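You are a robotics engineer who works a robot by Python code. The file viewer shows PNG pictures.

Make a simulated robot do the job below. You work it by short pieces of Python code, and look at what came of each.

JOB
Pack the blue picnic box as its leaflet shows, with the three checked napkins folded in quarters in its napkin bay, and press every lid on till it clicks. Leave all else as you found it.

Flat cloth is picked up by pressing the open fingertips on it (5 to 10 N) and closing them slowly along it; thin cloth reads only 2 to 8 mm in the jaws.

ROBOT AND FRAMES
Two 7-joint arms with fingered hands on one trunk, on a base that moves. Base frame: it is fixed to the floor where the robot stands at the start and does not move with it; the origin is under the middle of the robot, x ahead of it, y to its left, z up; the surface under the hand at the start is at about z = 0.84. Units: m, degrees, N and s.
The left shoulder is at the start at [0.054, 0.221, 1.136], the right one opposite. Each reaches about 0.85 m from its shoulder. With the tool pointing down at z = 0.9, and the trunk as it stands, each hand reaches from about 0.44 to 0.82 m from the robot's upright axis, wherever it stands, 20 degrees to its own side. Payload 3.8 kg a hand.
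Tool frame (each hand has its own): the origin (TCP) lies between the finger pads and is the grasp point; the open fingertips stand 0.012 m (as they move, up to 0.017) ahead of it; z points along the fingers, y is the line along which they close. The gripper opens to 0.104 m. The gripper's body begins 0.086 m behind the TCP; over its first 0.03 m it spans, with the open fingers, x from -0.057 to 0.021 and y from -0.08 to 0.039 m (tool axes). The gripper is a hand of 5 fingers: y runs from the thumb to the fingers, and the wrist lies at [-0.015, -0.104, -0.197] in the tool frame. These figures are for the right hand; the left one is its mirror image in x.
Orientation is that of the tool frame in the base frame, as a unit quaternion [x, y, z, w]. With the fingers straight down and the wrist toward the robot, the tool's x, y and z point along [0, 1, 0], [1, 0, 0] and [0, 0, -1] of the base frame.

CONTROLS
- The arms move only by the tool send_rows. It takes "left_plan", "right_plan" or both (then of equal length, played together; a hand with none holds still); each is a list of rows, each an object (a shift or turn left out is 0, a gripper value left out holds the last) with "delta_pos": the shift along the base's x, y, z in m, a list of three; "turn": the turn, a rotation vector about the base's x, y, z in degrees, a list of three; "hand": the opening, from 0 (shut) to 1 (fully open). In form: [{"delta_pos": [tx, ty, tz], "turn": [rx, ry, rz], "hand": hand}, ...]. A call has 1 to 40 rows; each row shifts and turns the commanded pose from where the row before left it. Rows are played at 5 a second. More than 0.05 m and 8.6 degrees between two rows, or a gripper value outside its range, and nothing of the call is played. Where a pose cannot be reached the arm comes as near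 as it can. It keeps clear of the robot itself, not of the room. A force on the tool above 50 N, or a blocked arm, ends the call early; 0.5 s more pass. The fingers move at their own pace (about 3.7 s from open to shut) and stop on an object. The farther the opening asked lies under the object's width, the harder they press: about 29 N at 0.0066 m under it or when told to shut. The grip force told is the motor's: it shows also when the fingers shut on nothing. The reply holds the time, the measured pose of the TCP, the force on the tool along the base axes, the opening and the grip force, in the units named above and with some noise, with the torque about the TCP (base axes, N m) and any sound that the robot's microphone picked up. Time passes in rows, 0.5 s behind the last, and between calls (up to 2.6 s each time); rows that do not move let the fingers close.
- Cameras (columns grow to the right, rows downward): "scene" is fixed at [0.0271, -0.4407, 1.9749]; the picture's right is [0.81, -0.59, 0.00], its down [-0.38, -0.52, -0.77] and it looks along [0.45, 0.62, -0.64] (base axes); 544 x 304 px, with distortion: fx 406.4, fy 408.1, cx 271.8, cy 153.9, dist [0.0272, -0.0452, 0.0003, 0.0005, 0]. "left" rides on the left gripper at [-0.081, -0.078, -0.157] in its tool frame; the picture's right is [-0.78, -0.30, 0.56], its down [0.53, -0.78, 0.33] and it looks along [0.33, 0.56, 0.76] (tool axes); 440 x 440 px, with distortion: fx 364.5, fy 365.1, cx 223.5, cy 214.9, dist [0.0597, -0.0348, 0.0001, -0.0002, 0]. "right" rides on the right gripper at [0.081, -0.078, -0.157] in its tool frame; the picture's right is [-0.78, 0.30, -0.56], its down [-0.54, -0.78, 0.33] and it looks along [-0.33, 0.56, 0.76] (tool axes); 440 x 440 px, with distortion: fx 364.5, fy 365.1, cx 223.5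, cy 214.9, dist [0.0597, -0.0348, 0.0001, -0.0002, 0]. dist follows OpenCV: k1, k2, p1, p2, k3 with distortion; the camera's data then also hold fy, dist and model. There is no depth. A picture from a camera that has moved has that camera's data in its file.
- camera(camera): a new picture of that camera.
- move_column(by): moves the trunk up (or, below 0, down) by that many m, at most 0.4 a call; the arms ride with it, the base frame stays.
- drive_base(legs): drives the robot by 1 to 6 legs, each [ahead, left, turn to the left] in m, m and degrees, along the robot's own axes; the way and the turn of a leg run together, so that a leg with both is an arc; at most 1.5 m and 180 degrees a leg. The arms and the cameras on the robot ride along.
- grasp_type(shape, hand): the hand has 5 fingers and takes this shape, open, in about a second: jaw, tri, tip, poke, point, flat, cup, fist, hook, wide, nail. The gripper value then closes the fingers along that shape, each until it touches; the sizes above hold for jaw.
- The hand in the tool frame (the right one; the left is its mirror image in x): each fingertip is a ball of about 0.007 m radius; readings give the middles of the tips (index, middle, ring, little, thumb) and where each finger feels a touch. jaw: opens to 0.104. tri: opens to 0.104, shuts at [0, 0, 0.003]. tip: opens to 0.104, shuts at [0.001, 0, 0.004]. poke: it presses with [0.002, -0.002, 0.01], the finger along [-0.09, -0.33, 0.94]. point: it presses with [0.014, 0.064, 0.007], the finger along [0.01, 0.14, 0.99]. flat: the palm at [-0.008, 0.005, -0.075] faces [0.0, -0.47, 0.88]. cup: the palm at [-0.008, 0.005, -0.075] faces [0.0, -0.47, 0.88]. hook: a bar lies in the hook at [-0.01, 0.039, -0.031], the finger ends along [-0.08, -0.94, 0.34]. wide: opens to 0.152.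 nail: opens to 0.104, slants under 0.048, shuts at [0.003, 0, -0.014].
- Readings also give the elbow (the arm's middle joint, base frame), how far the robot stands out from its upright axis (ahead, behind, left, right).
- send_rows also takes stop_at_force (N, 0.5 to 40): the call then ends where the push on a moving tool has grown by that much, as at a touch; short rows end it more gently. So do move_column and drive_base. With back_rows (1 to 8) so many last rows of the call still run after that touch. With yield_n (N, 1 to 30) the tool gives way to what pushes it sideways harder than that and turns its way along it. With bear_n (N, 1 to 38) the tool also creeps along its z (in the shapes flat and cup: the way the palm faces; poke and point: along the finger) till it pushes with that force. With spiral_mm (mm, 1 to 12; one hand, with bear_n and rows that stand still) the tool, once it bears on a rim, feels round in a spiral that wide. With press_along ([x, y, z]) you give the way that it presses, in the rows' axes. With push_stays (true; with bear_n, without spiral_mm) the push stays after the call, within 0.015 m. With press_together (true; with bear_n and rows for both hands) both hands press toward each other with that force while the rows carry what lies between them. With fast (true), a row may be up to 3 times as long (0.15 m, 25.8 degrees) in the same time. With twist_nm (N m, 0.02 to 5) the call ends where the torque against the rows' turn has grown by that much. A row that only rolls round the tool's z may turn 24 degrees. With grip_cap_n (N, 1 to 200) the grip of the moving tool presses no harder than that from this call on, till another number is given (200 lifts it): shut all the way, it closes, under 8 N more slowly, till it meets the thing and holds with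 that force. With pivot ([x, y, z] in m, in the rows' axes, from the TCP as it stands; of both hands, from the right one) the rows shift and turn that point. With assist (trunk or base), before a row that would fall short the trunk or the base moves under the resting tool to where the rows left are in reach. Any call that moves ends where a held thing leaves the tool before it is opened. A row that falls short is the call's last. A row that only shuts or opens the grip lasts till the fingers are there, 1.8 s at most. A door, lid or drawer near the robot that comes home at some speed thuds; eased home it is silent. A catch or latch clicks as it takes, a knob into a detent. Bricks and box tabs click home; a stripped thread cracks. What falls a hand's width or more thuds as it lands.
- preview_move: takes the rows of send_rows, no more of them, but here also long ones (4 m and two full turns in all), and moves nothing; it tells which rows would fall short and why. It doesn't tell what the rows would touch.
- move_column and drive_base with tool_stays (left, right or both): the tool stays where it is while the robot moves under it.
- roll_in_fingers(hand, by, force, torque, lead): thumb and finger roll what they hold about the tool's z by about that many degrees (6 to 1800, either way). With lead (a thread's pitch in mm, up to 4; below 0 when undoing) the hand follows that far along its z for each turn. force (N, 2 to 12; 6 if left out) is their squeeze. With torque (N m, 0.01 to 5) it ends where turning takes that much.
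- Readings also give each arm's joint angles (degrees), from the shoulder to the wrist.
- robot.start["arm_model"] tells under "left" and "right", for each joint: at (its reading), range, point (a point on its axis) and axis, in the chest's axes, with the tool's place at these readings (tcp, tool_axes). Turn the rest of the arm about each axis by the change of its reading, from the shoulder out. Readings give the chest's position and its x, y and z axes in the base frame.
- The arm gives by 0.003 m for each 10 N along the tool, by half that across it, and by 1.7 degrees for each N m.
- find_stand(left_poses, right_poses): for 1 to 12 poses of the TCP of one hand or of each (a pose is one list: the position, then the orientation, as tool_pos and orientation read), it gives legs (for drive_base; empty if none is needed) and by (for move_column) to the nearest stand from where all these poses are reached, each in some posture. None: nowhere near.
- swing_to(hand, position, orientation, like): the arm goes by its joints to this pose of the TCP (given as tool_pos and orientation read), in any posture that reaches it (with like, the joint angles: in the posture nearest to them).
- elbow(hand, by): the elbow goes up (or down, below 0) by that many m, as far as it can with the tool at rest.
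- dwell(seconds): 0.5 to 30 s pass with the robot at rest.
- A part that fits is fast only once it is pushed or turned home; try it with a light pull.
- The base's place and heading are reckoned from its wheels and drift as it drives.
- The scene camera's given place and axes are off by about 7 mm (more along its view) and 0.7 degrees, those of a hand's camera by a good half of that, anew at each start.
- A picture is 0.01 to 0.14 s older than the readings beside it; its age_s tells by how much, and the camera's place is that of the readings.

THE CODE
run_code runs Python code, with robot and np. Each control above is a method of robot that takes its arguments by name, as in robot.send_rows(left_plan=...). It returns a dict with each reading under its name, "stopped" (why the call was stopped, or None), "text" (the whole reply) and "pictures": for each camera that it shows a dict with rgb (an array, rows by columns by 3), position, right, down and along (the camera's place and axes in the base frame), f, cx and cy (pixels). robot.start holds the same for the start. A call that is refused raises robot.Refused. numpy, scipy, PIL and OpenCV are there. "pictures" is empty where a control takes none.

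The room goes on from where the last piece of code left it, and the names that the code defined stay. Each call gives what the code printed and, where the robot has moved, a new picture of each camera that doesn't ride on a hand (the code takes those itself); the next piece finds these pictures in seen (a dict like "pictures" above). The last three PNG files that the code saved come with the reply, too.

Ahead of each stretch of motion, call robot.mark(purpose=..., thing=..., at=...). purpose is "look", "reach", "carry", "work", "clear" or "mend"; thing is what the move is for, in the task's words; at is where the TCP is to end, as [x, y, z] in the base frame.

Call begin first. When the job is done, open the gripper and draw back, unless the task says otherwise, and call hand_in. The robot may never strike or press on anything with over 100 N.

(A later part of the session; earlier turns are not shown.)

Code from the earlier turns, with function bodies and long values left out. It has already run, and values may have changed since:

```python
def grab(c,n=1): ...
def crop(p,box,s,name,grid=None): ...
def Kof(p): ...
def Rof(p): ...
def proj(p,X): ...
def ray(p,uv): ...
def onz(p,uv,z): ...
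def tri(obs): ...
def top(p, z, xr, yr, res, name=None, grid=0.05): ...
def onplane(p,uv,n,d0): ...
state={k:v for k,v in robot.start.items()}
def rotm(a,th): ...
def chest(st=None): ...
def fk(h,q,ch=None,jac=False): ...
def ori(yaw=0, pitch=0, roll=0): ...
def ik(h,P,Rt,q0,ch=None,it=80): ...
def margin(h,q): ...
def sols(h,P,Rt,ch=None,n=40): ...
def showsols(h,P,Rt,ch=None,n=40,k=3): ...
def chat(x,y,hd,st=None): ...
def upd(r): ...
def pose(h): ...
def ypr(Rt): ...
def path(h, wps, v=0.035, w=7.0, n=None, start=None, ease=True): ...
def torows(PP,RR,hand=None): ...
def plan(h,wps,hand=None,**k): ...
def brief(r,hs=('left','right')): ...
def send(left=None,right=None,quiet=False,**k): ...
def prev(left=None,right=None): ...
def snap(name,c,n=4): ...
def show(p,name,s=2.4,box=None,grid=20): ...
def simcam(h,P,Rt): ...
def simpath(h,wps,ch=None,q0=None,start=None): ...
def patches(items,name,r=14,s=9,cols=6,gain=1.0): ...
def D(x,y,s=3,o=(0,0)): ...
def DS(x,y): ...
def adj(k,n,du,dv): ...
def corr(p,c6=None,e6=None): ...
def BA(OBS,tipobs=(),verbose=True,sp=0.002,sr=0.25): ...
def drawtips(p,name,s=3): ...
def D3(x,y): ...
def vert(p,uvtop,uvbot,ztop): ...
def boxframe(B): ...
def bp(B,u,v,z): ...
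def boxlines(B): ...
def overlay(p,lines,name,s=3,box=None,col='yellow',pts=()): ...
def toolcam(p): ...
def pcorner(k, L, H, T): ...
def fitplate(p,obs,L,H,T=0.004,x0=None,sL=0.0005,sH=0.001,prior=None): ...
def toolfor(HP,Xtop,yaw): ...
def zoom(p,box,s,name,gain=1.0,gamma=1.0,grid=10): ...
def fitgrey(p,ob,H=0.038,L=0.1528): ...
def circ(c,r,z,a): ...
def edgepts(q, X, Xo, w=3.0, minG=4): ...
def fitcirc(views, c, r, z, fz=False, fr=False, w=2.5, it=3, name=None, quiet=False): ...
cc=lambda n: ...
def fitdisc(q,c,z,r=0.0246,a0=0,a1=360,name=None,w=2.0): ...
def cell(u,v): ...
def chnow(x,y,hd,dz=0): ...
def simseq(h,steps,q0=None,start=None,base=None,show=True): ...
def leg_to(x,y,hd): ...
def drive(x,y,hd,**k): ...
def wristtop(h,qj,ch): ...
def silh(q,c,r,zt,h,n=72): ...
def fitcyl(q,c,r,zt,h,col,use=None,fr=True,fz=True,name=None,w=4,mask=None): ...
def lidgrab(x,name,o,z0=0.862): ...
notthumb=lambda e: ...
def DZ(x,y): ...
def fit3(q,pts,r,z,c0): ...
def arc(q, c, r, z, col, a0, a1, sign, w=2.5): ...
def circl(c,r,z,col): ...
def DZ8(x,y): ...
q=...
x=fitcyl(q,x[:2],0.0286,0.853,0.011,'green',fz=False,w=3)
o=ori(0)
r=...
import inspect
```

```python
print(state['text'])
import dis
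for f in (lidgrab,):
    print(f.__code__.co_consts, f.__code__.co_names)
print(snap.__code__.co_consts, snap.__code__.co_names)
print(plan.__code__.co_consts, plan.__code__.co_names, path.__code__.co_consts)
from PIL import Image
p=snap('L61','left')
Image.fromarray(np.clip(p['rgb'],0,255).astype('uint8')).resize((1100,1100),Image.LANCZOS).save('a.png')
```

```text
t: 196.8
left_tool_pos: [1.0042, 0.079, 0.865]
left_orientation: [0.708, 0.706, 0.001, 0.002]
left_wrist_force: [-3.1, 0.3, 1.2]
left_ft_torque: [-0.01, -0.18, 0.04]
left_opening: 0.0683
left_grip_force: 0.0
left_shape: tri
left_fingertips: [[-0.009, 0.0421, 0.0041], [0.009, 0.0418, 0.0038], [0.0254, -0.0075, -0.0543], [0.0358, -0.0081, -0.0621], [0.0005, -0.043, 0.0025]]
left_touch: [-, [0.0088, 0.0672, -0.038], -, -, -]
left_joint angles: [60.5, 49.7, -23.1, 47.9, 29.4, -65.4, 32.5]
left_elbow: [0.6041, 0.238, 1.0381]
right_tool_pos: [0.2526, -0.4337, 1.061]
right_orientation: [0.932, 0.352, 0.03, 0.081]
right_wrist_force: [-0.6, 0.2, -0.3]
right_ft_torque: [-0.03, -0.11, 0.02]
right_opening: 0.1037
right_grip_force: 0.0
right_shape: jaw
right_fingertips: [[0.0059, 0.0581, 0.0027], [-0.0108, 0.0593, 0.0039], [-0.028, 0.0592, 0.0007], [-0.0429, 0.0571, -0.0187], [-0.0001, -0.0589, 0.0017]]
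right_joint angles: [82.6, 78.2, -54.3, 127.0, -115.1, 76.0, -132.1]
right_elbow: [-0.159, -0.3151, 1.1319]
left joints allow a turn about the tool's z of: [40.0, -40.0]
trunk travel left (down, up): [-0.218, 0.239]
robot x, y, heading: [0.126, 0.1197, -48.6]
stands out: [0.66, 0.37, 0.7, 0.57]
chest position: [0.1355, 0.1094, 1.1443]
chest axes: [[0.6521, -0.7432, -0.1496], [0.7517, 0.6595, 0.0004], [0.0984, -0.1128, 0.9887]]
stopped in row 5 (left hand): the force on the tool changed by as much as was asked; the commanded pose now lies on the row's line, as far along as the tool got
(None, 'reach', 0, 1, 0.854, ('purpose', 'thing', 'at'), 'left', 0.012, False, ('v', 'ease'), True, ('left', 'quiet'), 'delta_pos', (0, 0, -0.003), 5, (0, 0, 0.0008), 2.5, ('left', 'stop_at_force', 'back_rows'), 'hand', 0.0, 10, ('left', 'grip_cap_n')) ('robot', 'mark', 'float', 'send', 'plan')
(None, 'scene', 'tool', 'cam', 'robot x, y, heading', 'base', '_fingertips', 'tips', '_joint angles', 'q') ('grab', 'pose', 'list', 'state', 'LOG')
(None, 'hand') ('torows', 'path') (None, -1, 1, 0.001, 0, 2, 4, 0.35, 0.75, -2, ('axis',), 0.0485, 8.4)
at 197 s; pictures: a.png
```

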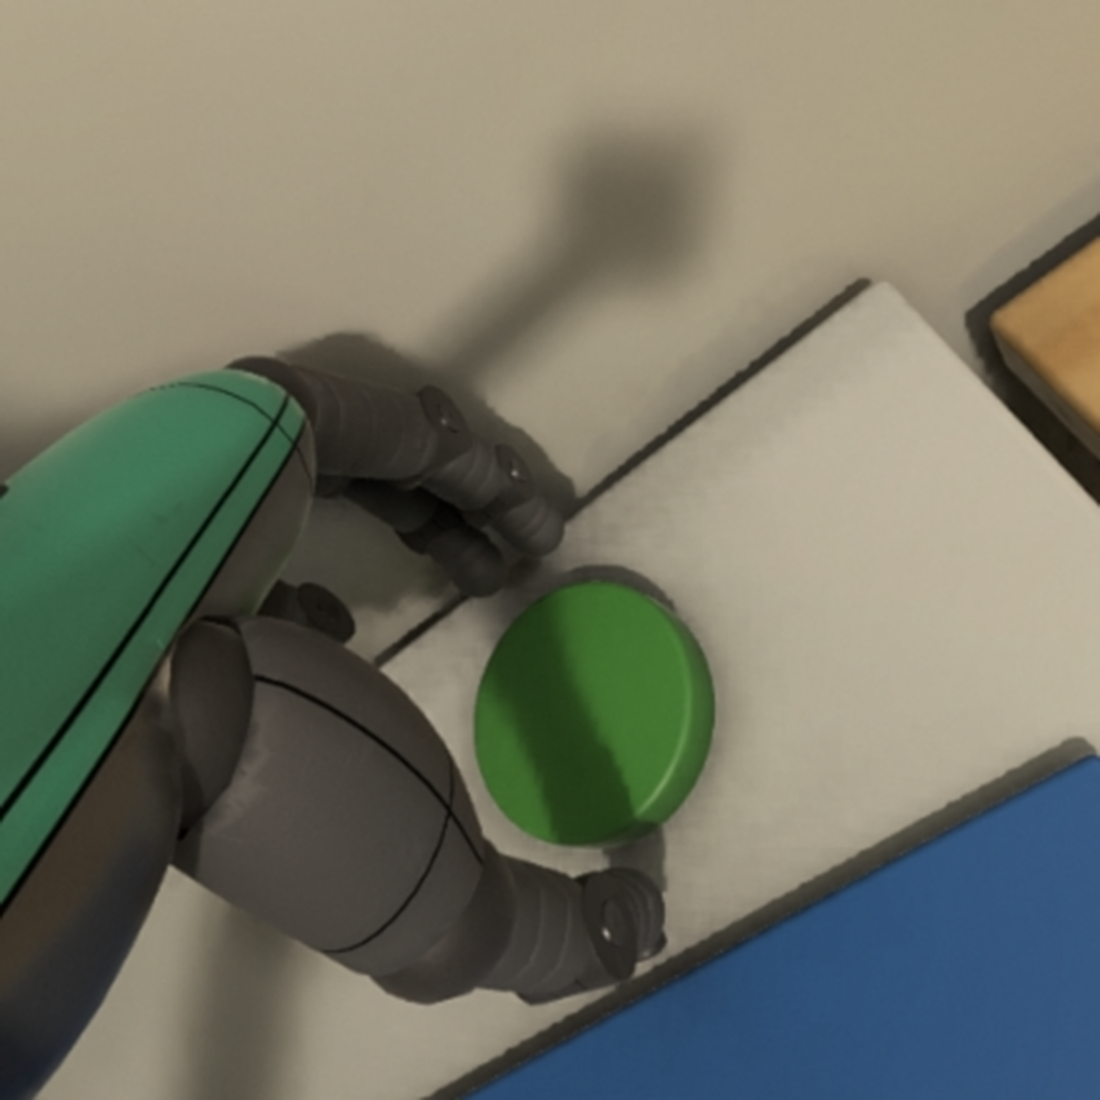

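```python
robot.mark(purpose='reach',thing='green pot lid',at=[1.003,0.0795,0.857])
send(left=[{'delta_pos':[-0.0017,0.0005,0],'hand':0.62},{}])
send(left=[{'delta_pos':[0,0,-0.003]}]*5+[{'delta_pos':[0,0,0.0008]}],stop_at_force=2.5,back_rows=1)
print(state['left_touch'])
p=snap('L62','left')
Image.fromarray(np.clip(p['rgb'],0,255).astype('uint8')).resize((1100,1100),Image.LANCZOS).save('a.png')
```

```text
left [1.0026 0.08   0.8648] ypr [-0.2 -0.1 -0.1] F [-0.1, 0.0, 0.2] open 0.0615 grip 0.0 q [ 60.  50. -23.  49.  30. -66.  33.] elb [0.6039, 0.2402, 1.038]
  t 197.7 stopped None ["left joints allow a turn about the tool's z of: [40.0, -40.0]"]
left [1.0026 0.0799 0.8556] ypr [-0.2  0.  -0.2] F [-0.4, 0.1, 1.5] open 0.0626 grip 0.0 q [ 59.  50. -23.  48.  30. -65.  33.] elb [0.6019, 0.239, 1.034]
  t 199.3 stopped stopped in row 6 (left hand): the force on the tool changed by as much as was asked; the commanded pose now lies on the row's line, as far along as the tool got ['left_touch: [-, [0.0087, 0.0389, 0.012], -, -, -]', "left joints allow a turn about the tool's z of: [40.0, -30.0]", "stopped in row 6 (left hand): the force on the tool changed by as much as was asked; the commanded pose now lies on the row's line, as far along as the tool got"]
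[None, [0.0087, 0.0389, 0.012], None, None, None]
at 199 s; pictures: scene, a.png
```

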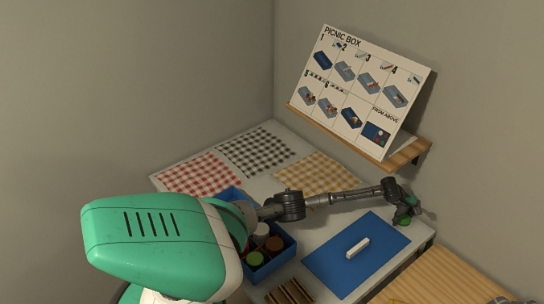

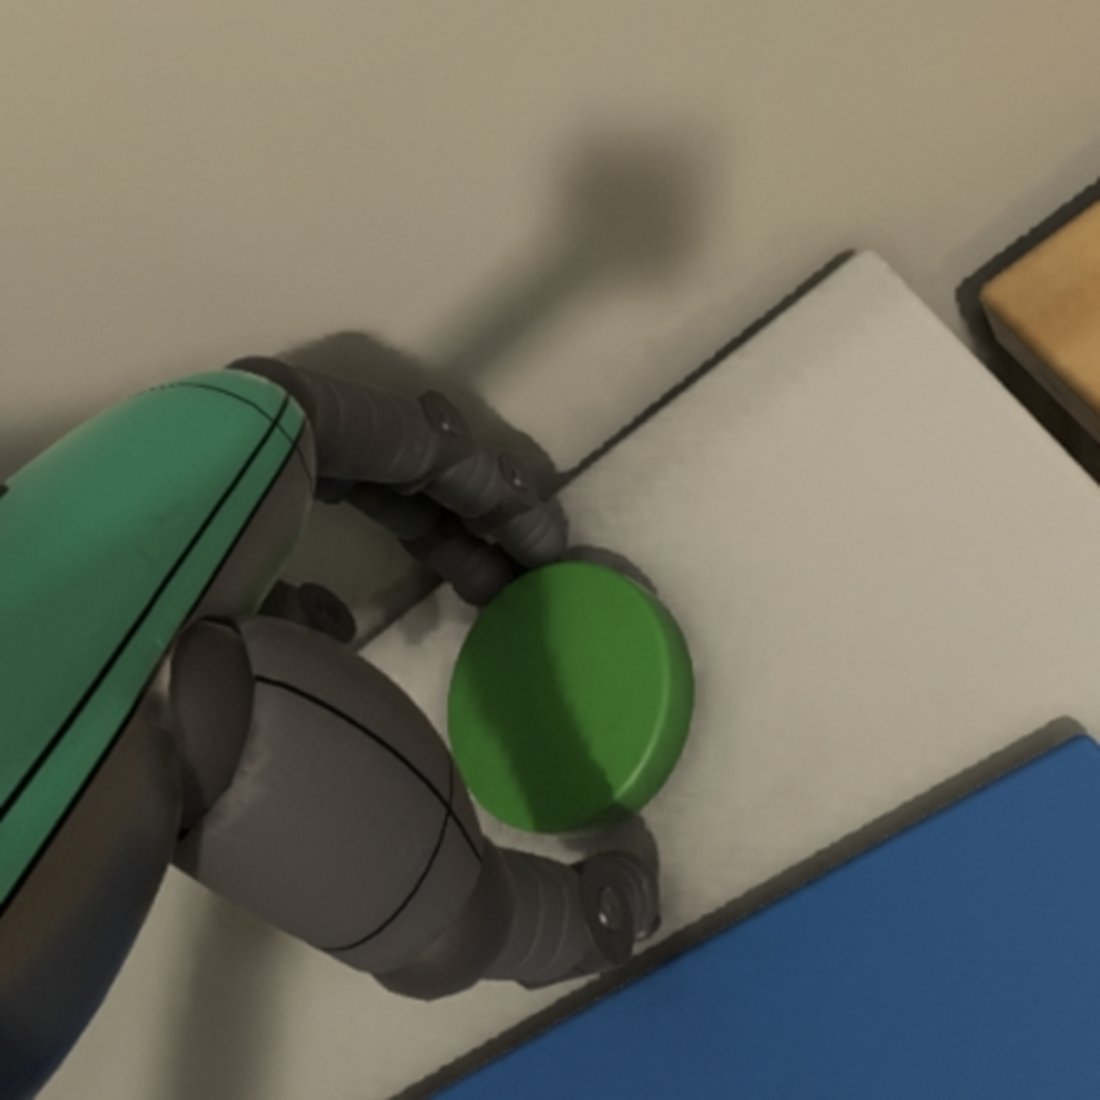

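```python
send(left=[{'hand':0.0,'delta_pos':[0,0,0.0005]},{}],grip_cap_n=10)
print(state['left_touch'],state['left_fingertips'])
p=snap('L63','left')
Image.fromarray(np.clip(p['rgb'],0,255).astype('uint8')).resize((1100,1100),Image.LANCZOS).save('a.png')
print(simseq('left',[('go',[(np.array([0.99,0.082,0.89]),ori(0)),(np.array([0.90,0.09,0.895]),ori(-8)),(np.array([0.82,0.1,0.95]),ori(-20))]),('ride',[-0.03,0.09,-20]),('go',[(np.array([0.458,0.231,0.95]),ori(-35))])]))
```

```text
left [1.0026 0.0795 0.8563] ypr [-0.2 -0.1 -0.1] F [-0.2, 0.1, 0.3] open 0.0513 grip 10.5 q [ 60.  50. -23.  48.  30. -65.  33.] elb [0.603, 0.239, 1.0351]
  t 200.8 stopped None ['left_touch: [[-0.0069, 0.0282, 0.0041], [0.0074, 0.0278, 0.0045], -, -, [-0.0008, -0.0278, 0.0031]]', "left joints allow a turn about the tool's z of: [40.0, -40.0]"]
[[-0.0069, 0.0282, 0.0041], [0.0074, 0.0278, 0.0045], None, None, [-0.0008, -0.0278, 0.0031]] [[-0.0092, 0.0335, 0.0043], [0.0098, 0.0328, 0.0042], [0.0257, -0.0073, -0.0612], [0.0354, -0.0074, -0.0661], [0.0001, -0.0338, 0.0028]]
go [0.82 0.1  0.95] yaw [-20.  -0.   0.] q [ -7.  72.  29. 110.  54. -78.  39.] m 34 err 0.0001 elb [0.54 0.41 1.05] wr [0.727 0.15  1.147]
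ride [0.589 0.405 0.95 ] yaw [ 9.  0. -0.] q [ -7.  72.  29. 110.  54. -78.  39.] m 34 err 0 elb [0.2  0.54 1.05] wr [0.483 0.404 1.147]
go [0.458 0.231 0.95 ] yaw [-35.  -0.   0.] q [-10.  67.  29. 137.  68. -77.  20.] m 7 err 0.0 elb [0.18 0.54 1.03] wr [0.381 0.303 1.147]
(array([-10.3489,  66.7422,  29.2982, 137.3468,  67.9338, -76.7759,  19.8882]), (array([0.458, 0.231, 0.95 ]), array([[ 0.5736,  0.8192,  0.    ],
       [ 0.8192, -0.5736,  0.    ],
       [ 0.    ,  0.    , -1.    ]])), array([ -0.03,   0.09, -20.  ]))
at 201 s; pictures: scene, a.png
```

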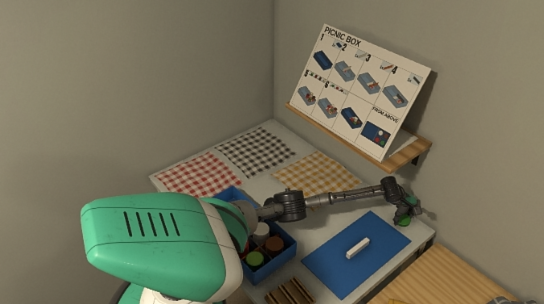

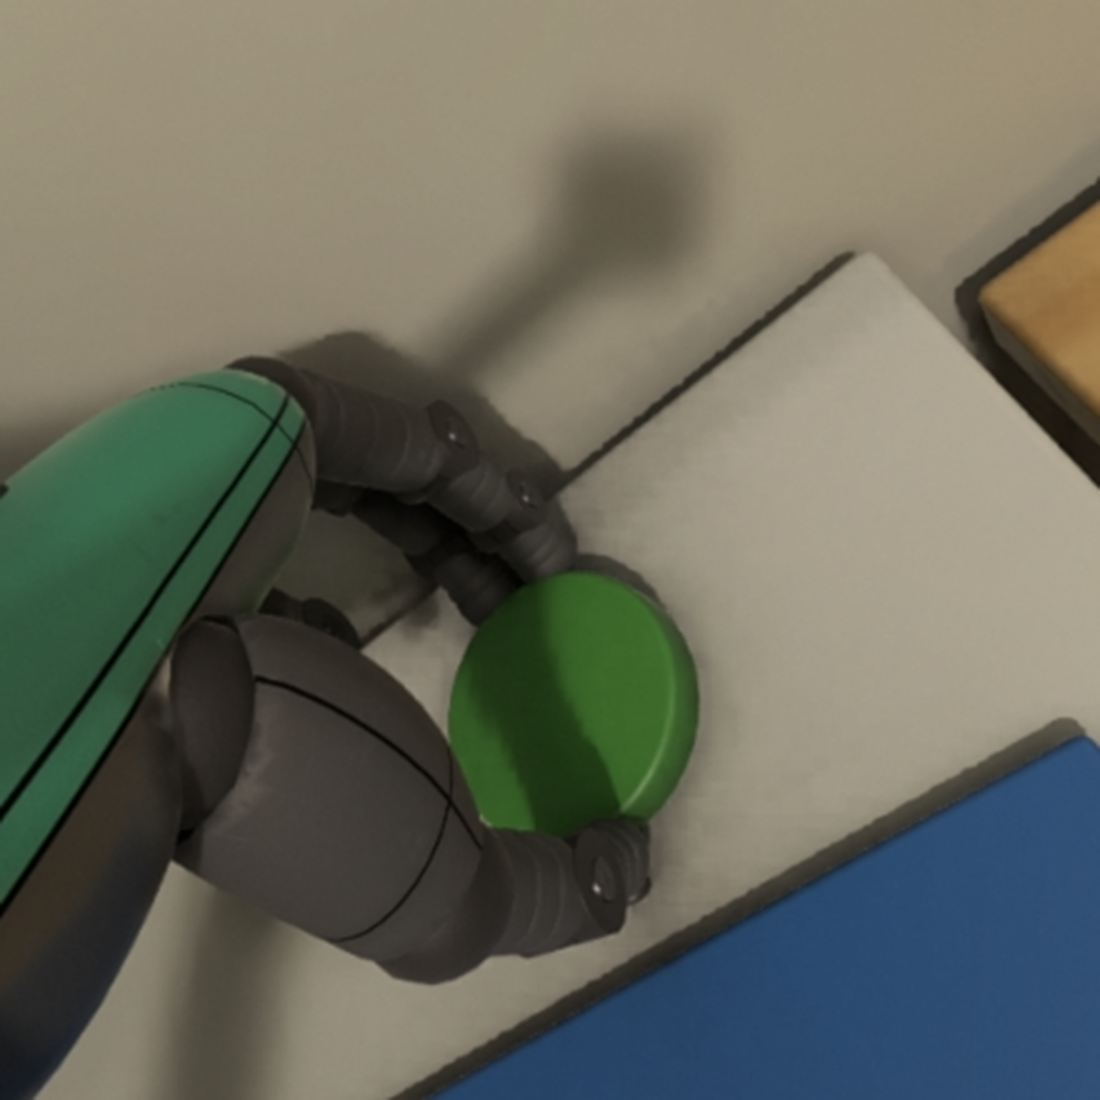

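```python
robot.mark(purpose='carry',thing='green pot lid',at=[0.458,0.231,0.913])
rows=plan('left',[(np.array([0.996,0.081,0.882]),ori(0)),(np.array([0.90,0.09,0.895]),ori(-8)),(np.array([0.82,0.1,0.95]),ori(-20))],v=0.028)
prev(left=rows)
send(left=rows)
drive(-0.03,0.09,-20)
print(state['robot x, y, heading'],pose('left')[0],state['left_opening'])
```

```text
every row is in reach
left [0.8203 0.1008 0.9499] ypr [-20.    0.2   0.1] F [0.0, 0.3, 0.1] open 0.0512 grip 9.7 q [ -6.  71.  28. 110.  53. -78.  38.] elb [0.542, 0.4071, 1.0531]
  t 203.3 stopped None ['left_touch: [[-0.007, 0.0281, 0.004], [0.0085, 0.0272, 0.0049], -, -, [0.0, -0.0284, 0.0035]]', "left joints allow a turn about the tool's z of: [120.0, -160.0]"]
[-0.113 -0.114 28.6  ] -> [-0.0305, 0.0909, -19.5] [-0.0161, 0.086, 1.1452] [0.57, 0.37, 0.58, 0.57]
left [0.5857 0.4109 0.948 ] ypr [9.1 0.1 0.1] F [0.1, 0.0, -0.3] open 0.0512 grip 10.5 q [ -6.  71.  28. 110.  53. -78.  38.] elb [0.193, 0.5431, 1.053]
right [ 0.3502 -0.3321  1.0608] ypr [-19.5   9.8  -0.2] F [-0.5, 0.6, -0.8] open 0.1037 grip 0.2 q [  82.   78.  -54.  127. -115.   76. -132.] elb [-0.069, -0.429, 1.1331]
  t 205.2 stopped None ['left_touch: [[-0.0066, 0.0273, 0.0045], [0.0077, 0.0284, 0.0042], -, -, [-0.0001, -0.0282, 0.0027]]']
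[-0.0305, 0.0909, -19.5] [0.5857 0.4109 0.948 ] 0.0512
at 205 s; pictures: scene
```

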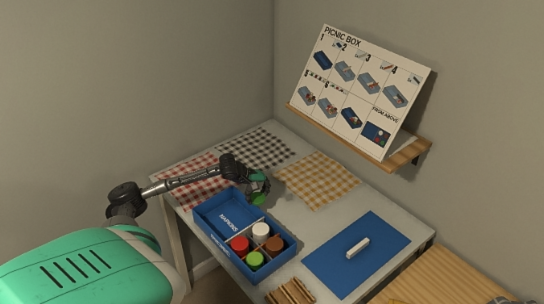

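```python
rows=plan('left',[(np.array([0.468,0.245,0.946]),ori(-33)),(np.array([0.458,0.231,0.927]),ori(-35))],v=0.03)
prev(left=rows)
send(left=rows+[{}])
p=snap('L64','left')
Image.fromarray(np.clip(p['rgb'],0,255).astype('uint8')).resize((1100,1100),Image.LANCZOS).save('a.png')
zoom(p,(170,215,330,380),8,'b.png',gain=1.5)
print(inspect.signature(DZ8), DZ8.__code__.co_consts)
```

```text
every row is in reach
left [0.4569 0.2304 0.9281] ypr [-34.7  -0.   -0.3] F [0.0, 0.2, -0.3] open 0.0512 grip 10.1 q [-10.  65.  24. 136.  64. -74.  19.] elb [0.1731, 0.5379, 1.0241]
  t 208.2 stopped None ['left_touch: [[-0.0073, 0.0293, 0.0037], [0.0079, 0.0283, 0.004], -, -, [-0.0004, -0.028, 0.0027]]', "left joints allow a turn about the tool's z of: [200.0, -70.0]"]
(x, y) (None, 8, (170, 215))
at 208 s; pictures: scene, a.png, b.png
```

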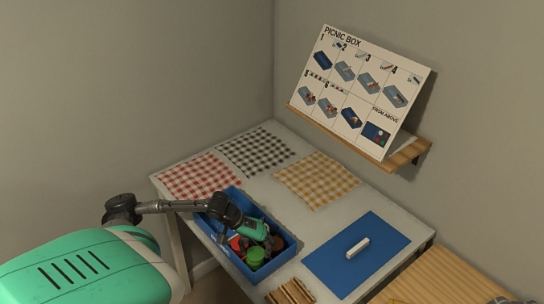

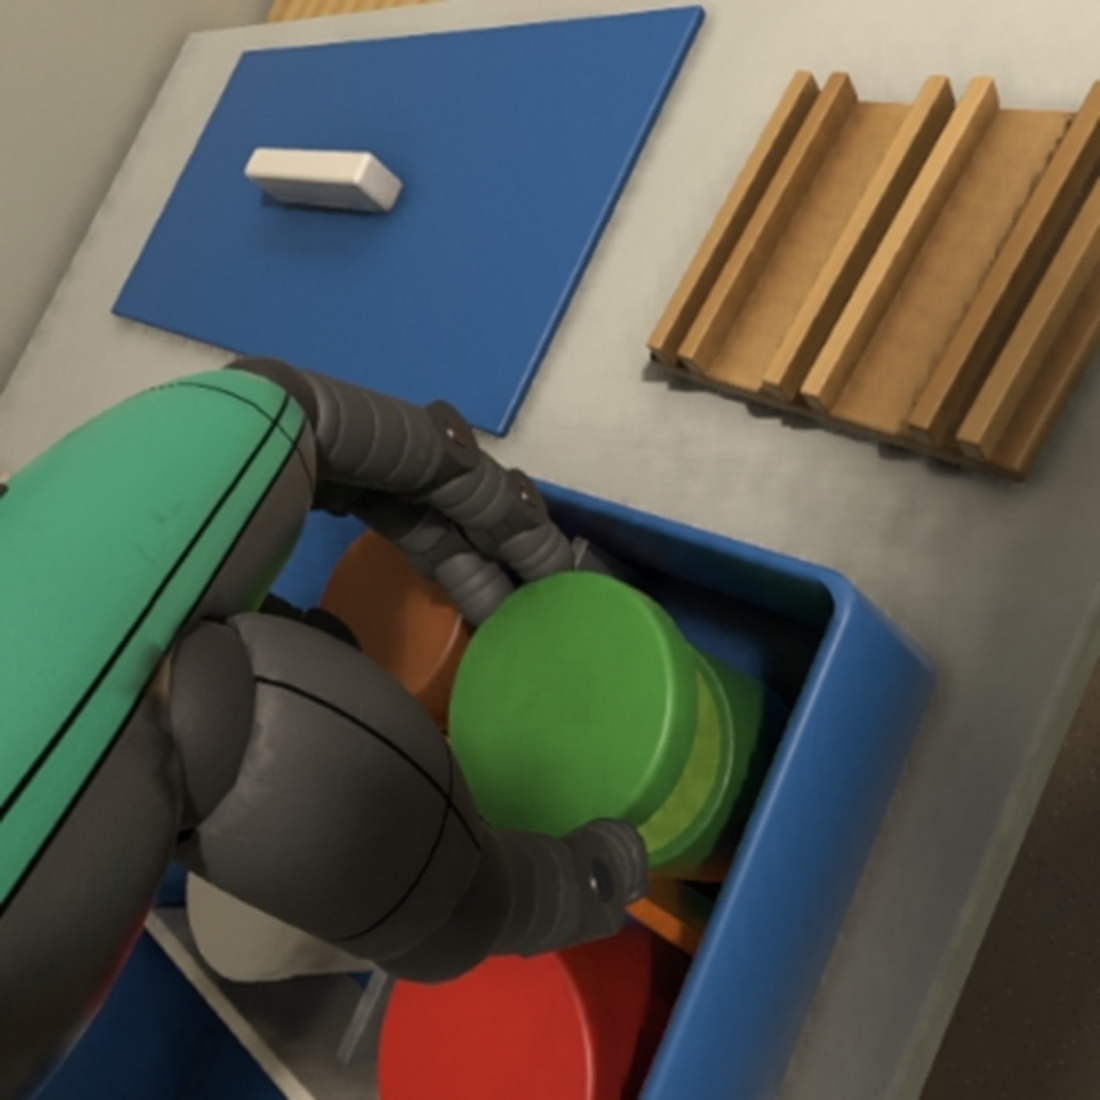

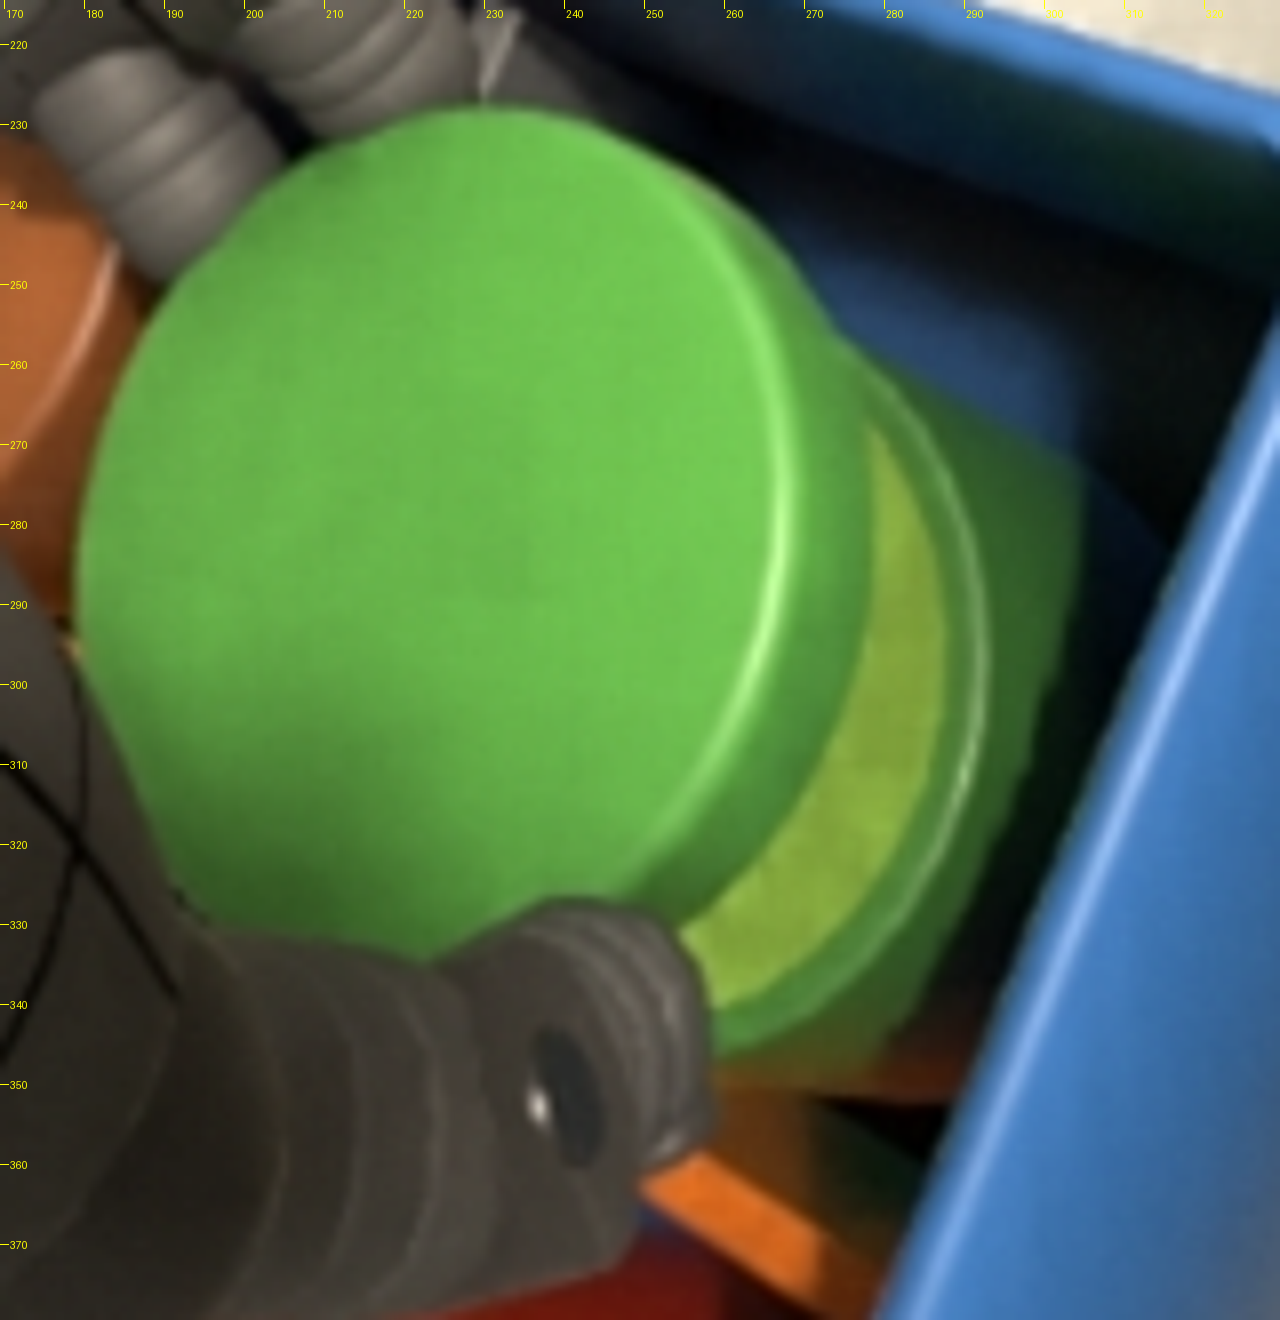

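```python
q=cc('L64')
P,R=pose('left')
inner=[DZ8(*t) for t in [(872,425),(910,490),(935,560),(946,640),(940,720),(922,795),(890,865),(845,928),(790,975),(725,1007)]]
rim=[DZ8(*t) for t in [(845,345),(900,402),(945,480),(972,560),(985,660),(975,740),(955,810),(920,880),(875,945),(810,1005)]]
lidb=[DZ8(*t) for t in [(700,185),(765,235),(815,305),(855,385),(872,470),(876,550),(868,640),(845,720),(805,800),(750,870),(695,918)]]
print(fit3(q,inner,0.0246,0.901,P[:2]))
print(fit3(q,rim,0.0268,0.901,P[:2]))
print(fit3(q,lidb,0.0286,P[2]-0.013,P[:2]))
print(P,q['position'])
```

```text
(array([0.4523, 0.2338]), np.float64(0.00017358716173389993))
(array([0.452 , 0.2334]), np.float64(0.00020609417079060777))
(array([0.4568, 0.2304]), np.float64(0.00026086927781043476))
[0.4569 0.2304 0.9281] [0.3431 0.2067 1.0841]
at 208 s; pictures: none, as the robot has not moved
```

```python
send(left=[{'delta_pos':[-0.0034,0.002,-0.003]},{'delta_pos':[-0.0017,0.001,-0.004]},{'delta_pos':[0,0,-0.002]},{}])
p=snap('L65','left')
zoom(p,(170,215,330,380),8,'b.png',gain=1.5)
```

```text
Traceback (most recent call last):
  File "code100", line 1, in <module>
    send(left=[{'delta_pos':[-0.0034,0.002,-0.003]},{'delta_pos':[-0.0017,0.001,-0.004]},{'delta_pos':[0,0,-0.002]},{}])
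    ~~~~^^^^^^^^^^^^^^^^^^^^^^^^^^^^^^^^^^^^^^^^^^^^^^^^^^^^^^^^^^^^^^^^^^^^^^^^^^^^^^^^^^^^^^^^^^^^^^^^^^^^^^^^^^^^^^^^
  File "code9", line 51, in send
    if not quiet: brief(r,[h for h,x in(('left',left),('right',right)) if x is not None])
                  ~~~~~^^^^^^^^^^^^^^^^^^^^^^^^^^^^^^^^^^^^^^^^^^^^^^^^^^^^^^^^^^^^^^^^^^
  File "code9", line 38, in brief
    P,Rt=pose(h)
         ~~~~^^^
  File "code9", line 7, in pose
    def pose(h): return np.array(state[h+'_tool_pos'],float),R.from_quat(state[h+'_orientation']).as_matrix()
                                                             ^^^^^^^^^^^
AttributeError: 'numpy.ndarray' object has no attribute 'from_quat'
at 209 s; pictures: scene
```

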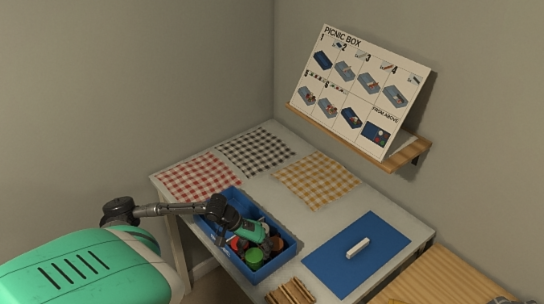

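```python
from scipy.spatial.transform import Rotation as R
print(pose('left')[0],state['left_wrist_force'])
p=snap('L65','left')
zoom(p,(170,215,330,380),8,'b.png',gain=1.5)
```

```text
[0.4523 0.2331 0.9196] [-0.1, 0.0, 0.1]
at 209 s; pictures: b.png
```

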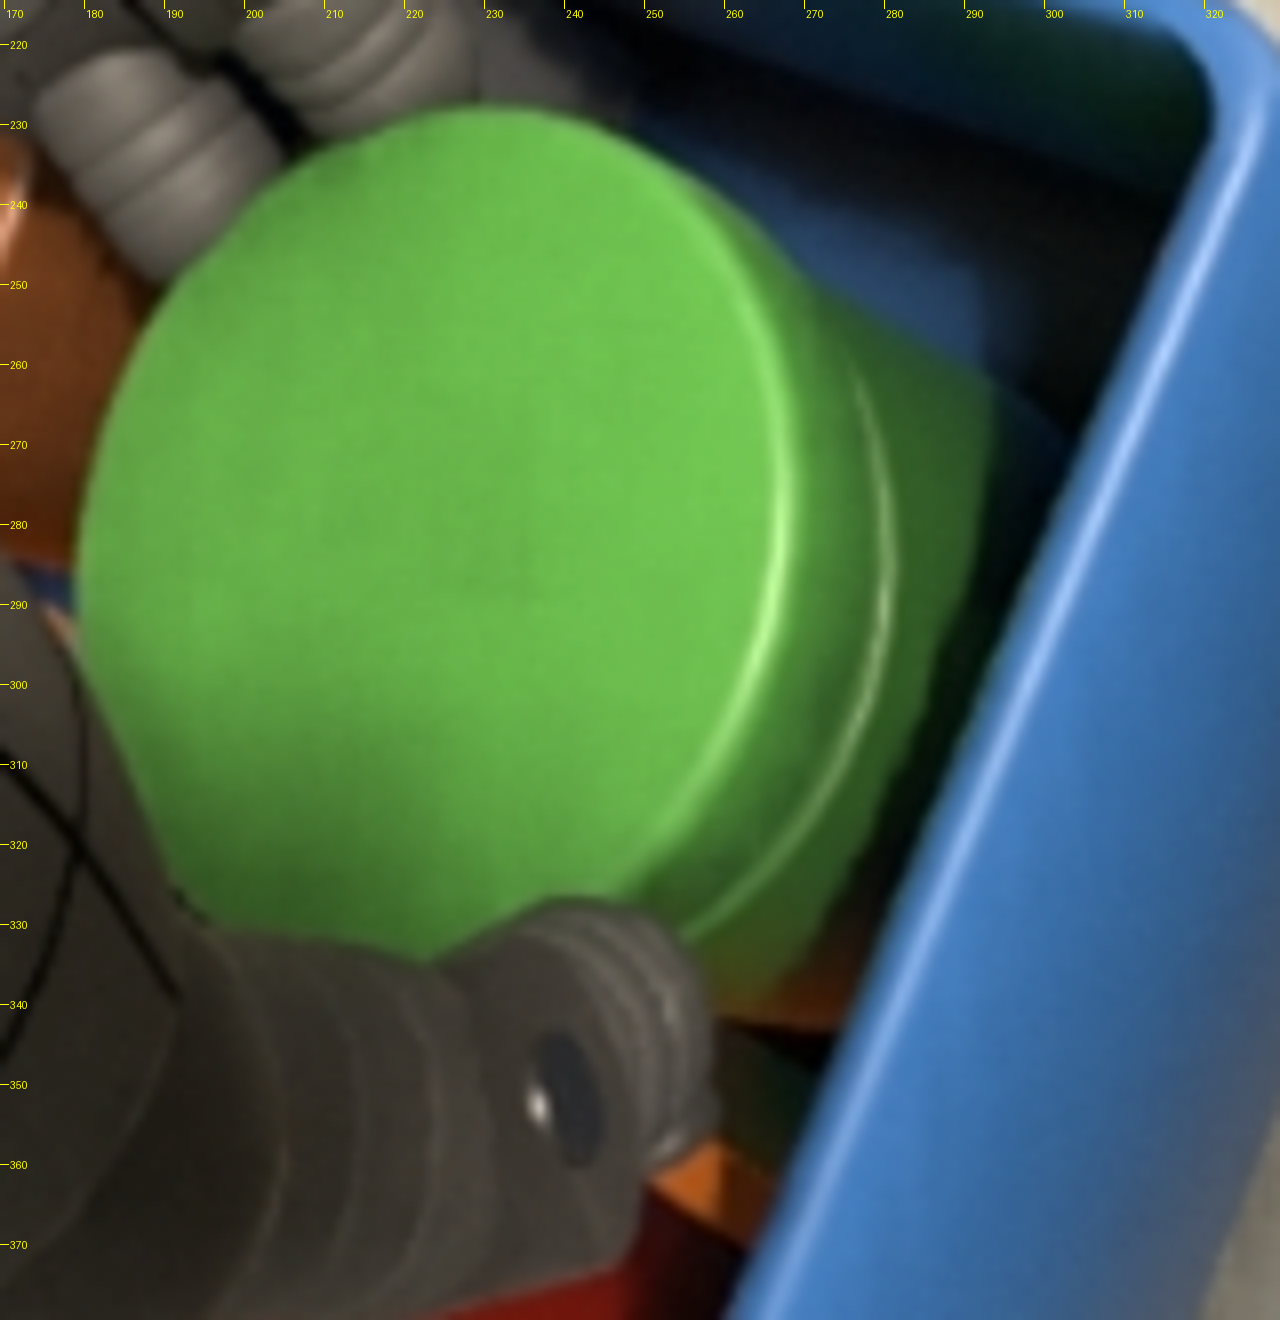

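```python
q=cc('L65')
rim=[DZ8(*t) for t in [(858,375),(875,440),(886,510),(888,580),(878,655),(858,720),(830,780),(795,835),(750,888),(700,930)]]
print(fit3(q,rim,0.0268,0.901,pose('left')[0][:2]),pose('left')[0])
send(left=[{'delta_pos':[-0.0003,0.0002,-0.003]}]+[{'delta_pos':[0,0,-0.003]}]*4,stop_at_force=4)
p=snap('L66','left')
zoom(p,(170,215,330,380),8,'b.png',gain=1.5)
```

```text
(array([0.4518, 0.2336]), np.float64(0.00043189098411361773)) [0.4523 0.2331 0.9196]
left [0.4523 0.2331 0.9116] ypr [-34.7  -0.   -0.3] F [0.6, 0.0, 1.7] open 0.0512 grip 10.3 q [-14.  62.  25. 137.  61. -73.  17.] elb [0.1609, 0.536, 1.0132]
  t 210.8 stopped stopped in row 5 (left hand): the force on the tool changed by as much as was asked; the commanded pose now lies on the row's line, as far along as the tool got ['left_touch: [[-0.0068, 0.028, 0.0043], [0.0067, 0.0287, 0.0042], -, -, [0.0002, -0.0292, 0.0028]]', "left joints allow a turn about the tool's z of: [200.0, -70.0]", "stopped in row 5 (left hand): the force on the tool changed by as much as was asked; the commanded pose now lies on the row's line, as far along as the tool got"]
at 211 s; pictures: scene, b.png
```

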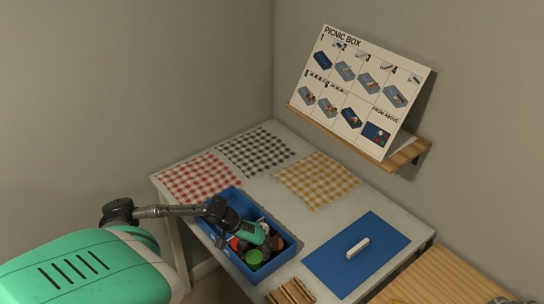

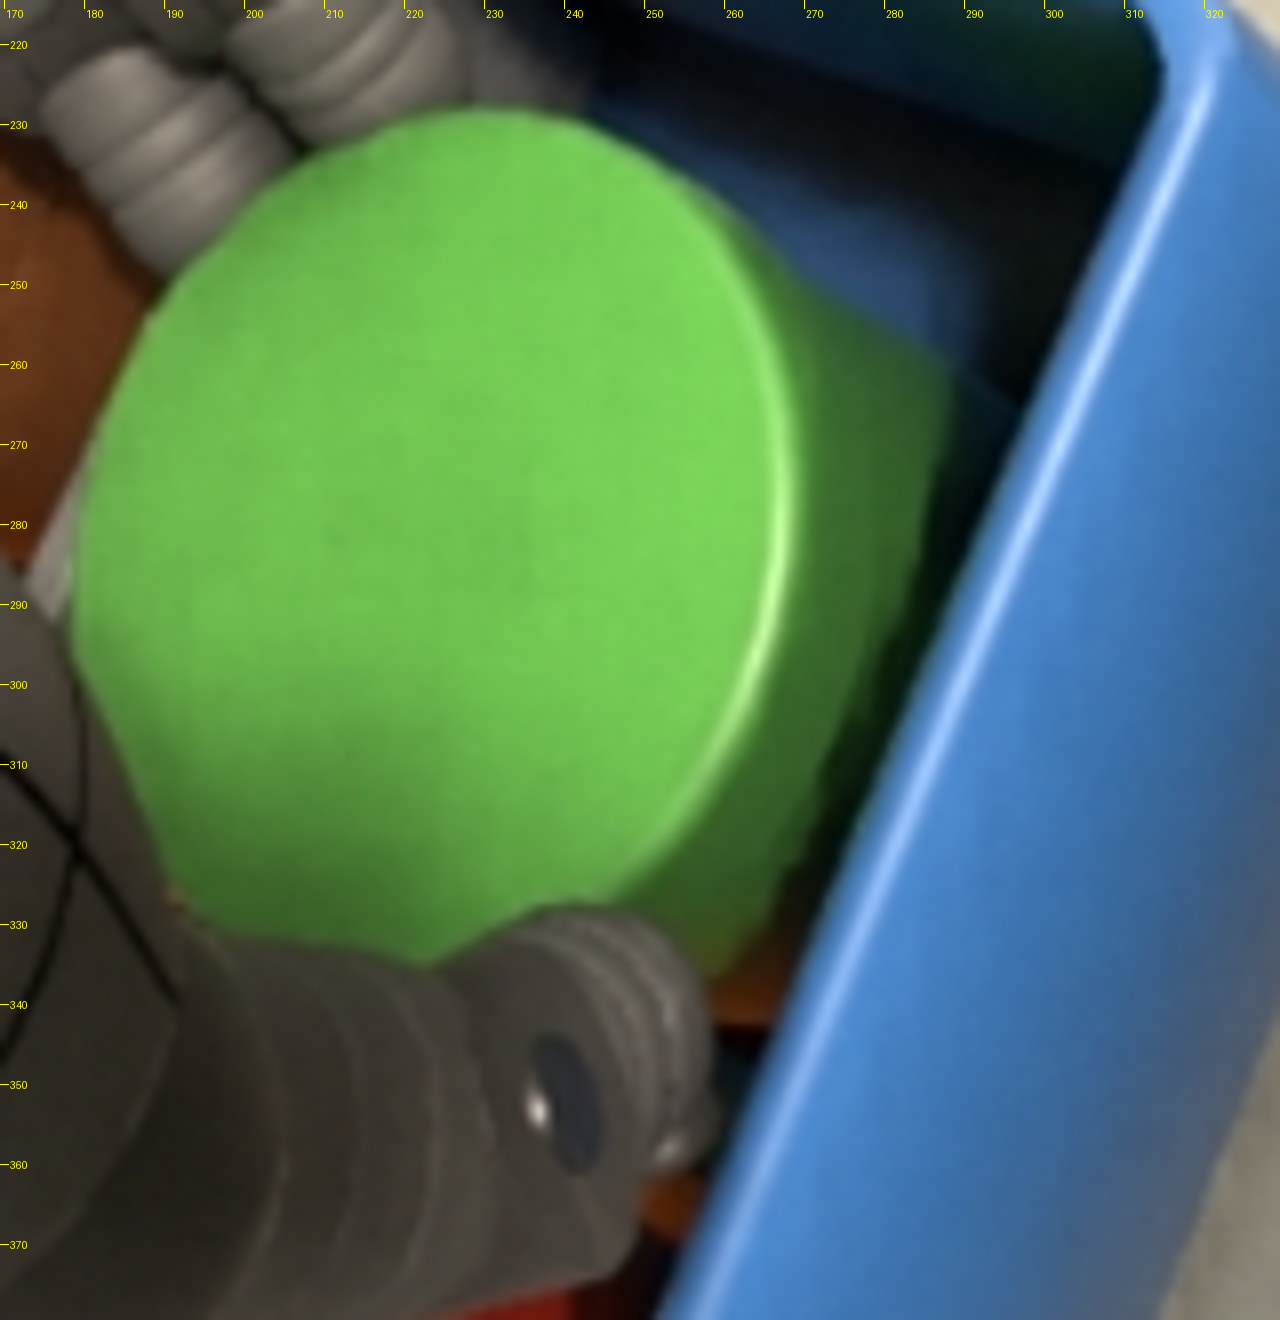

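```python
robot.mark(purpose='work',thing='green pot lid',at=[0.4523,0.2331,0.908])
r=send(left=[{'hand':0.0},{}]+[{'delta_pos':[0,0,-0.0025]}]*8,grip_cap_n=27,stop_at_force=36)
print([l for l in state['text'].split('\n') if 'heard' in l])
```

```text
left [0.4527 0.2333 0.9052] ypr [-35.1   1.1   0.6] F [0.6, 2.0, 28.5] open 0.0452 grip 26.6 q [-15.  61.  24. 137.  59. -71.  16.] elb [0.1551, 0.5351, 1.0091]
  t 213.2 stopped None ['left_touch: [[-0.0067, 0.0279, 0.0046], [0.0078, 0.0282, 0.0031], -, -, [0.0007, -0.0288, 0.0022]]', "left joints allow a turn about the tool's z of: [200.0, -70.0]", 'heard: snap']
['heard: snap']
at 213 s; pictures: scene
```

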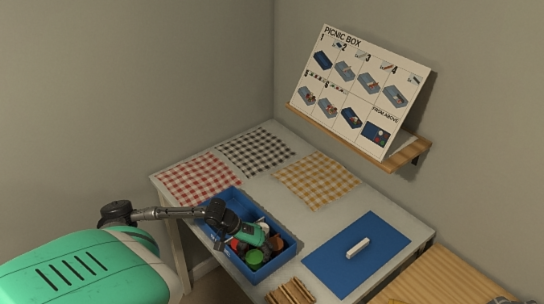

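```python
robot.mark(purpose='clear',thing='green pot lid',at=[0.45,0.235,0.97])
send(left=[{'delta_pos':[0,0,0.0053]}]*3+[{'hand':0.6},{'delta_pos':[0,0,0.008]},{'delta_pos':[0,0,0.02]},{'delta_pos':[0,0,0.025]},{'delta_pos':[0,0,0.012]}])
p=snap('L67','left')
Image.fromarray(np.clip(p['rgb'],0,255).astype('uint8')).resize((1100,1100),Image.LANCZOS).save('a.png')
s=snap('S20','scene',8)
zoom(s,(140,100,380,240),6,'b.png',gain=1.2,grid=20)
top(cc('S20'),0.845,(0.3,1.12),(-0.1,0.95),0.001,'c.png')
```

```text
left [0.452  0.2332 0.9719] ypr [-35.2   0.1   0.1] F [0.1, 0.1, -0.2] open 0.0617 grip 0.0 q [ -6.  67.  29. 137.  70. -80.  20.] elb [0.185, 0.539, 1.036]
  t 216.6 stopped None ["left joints allow a turn about the tool's z of: [200.0, -140.0]"]
at 217 s; pictures: scene, a.png, b.png, c.png
```

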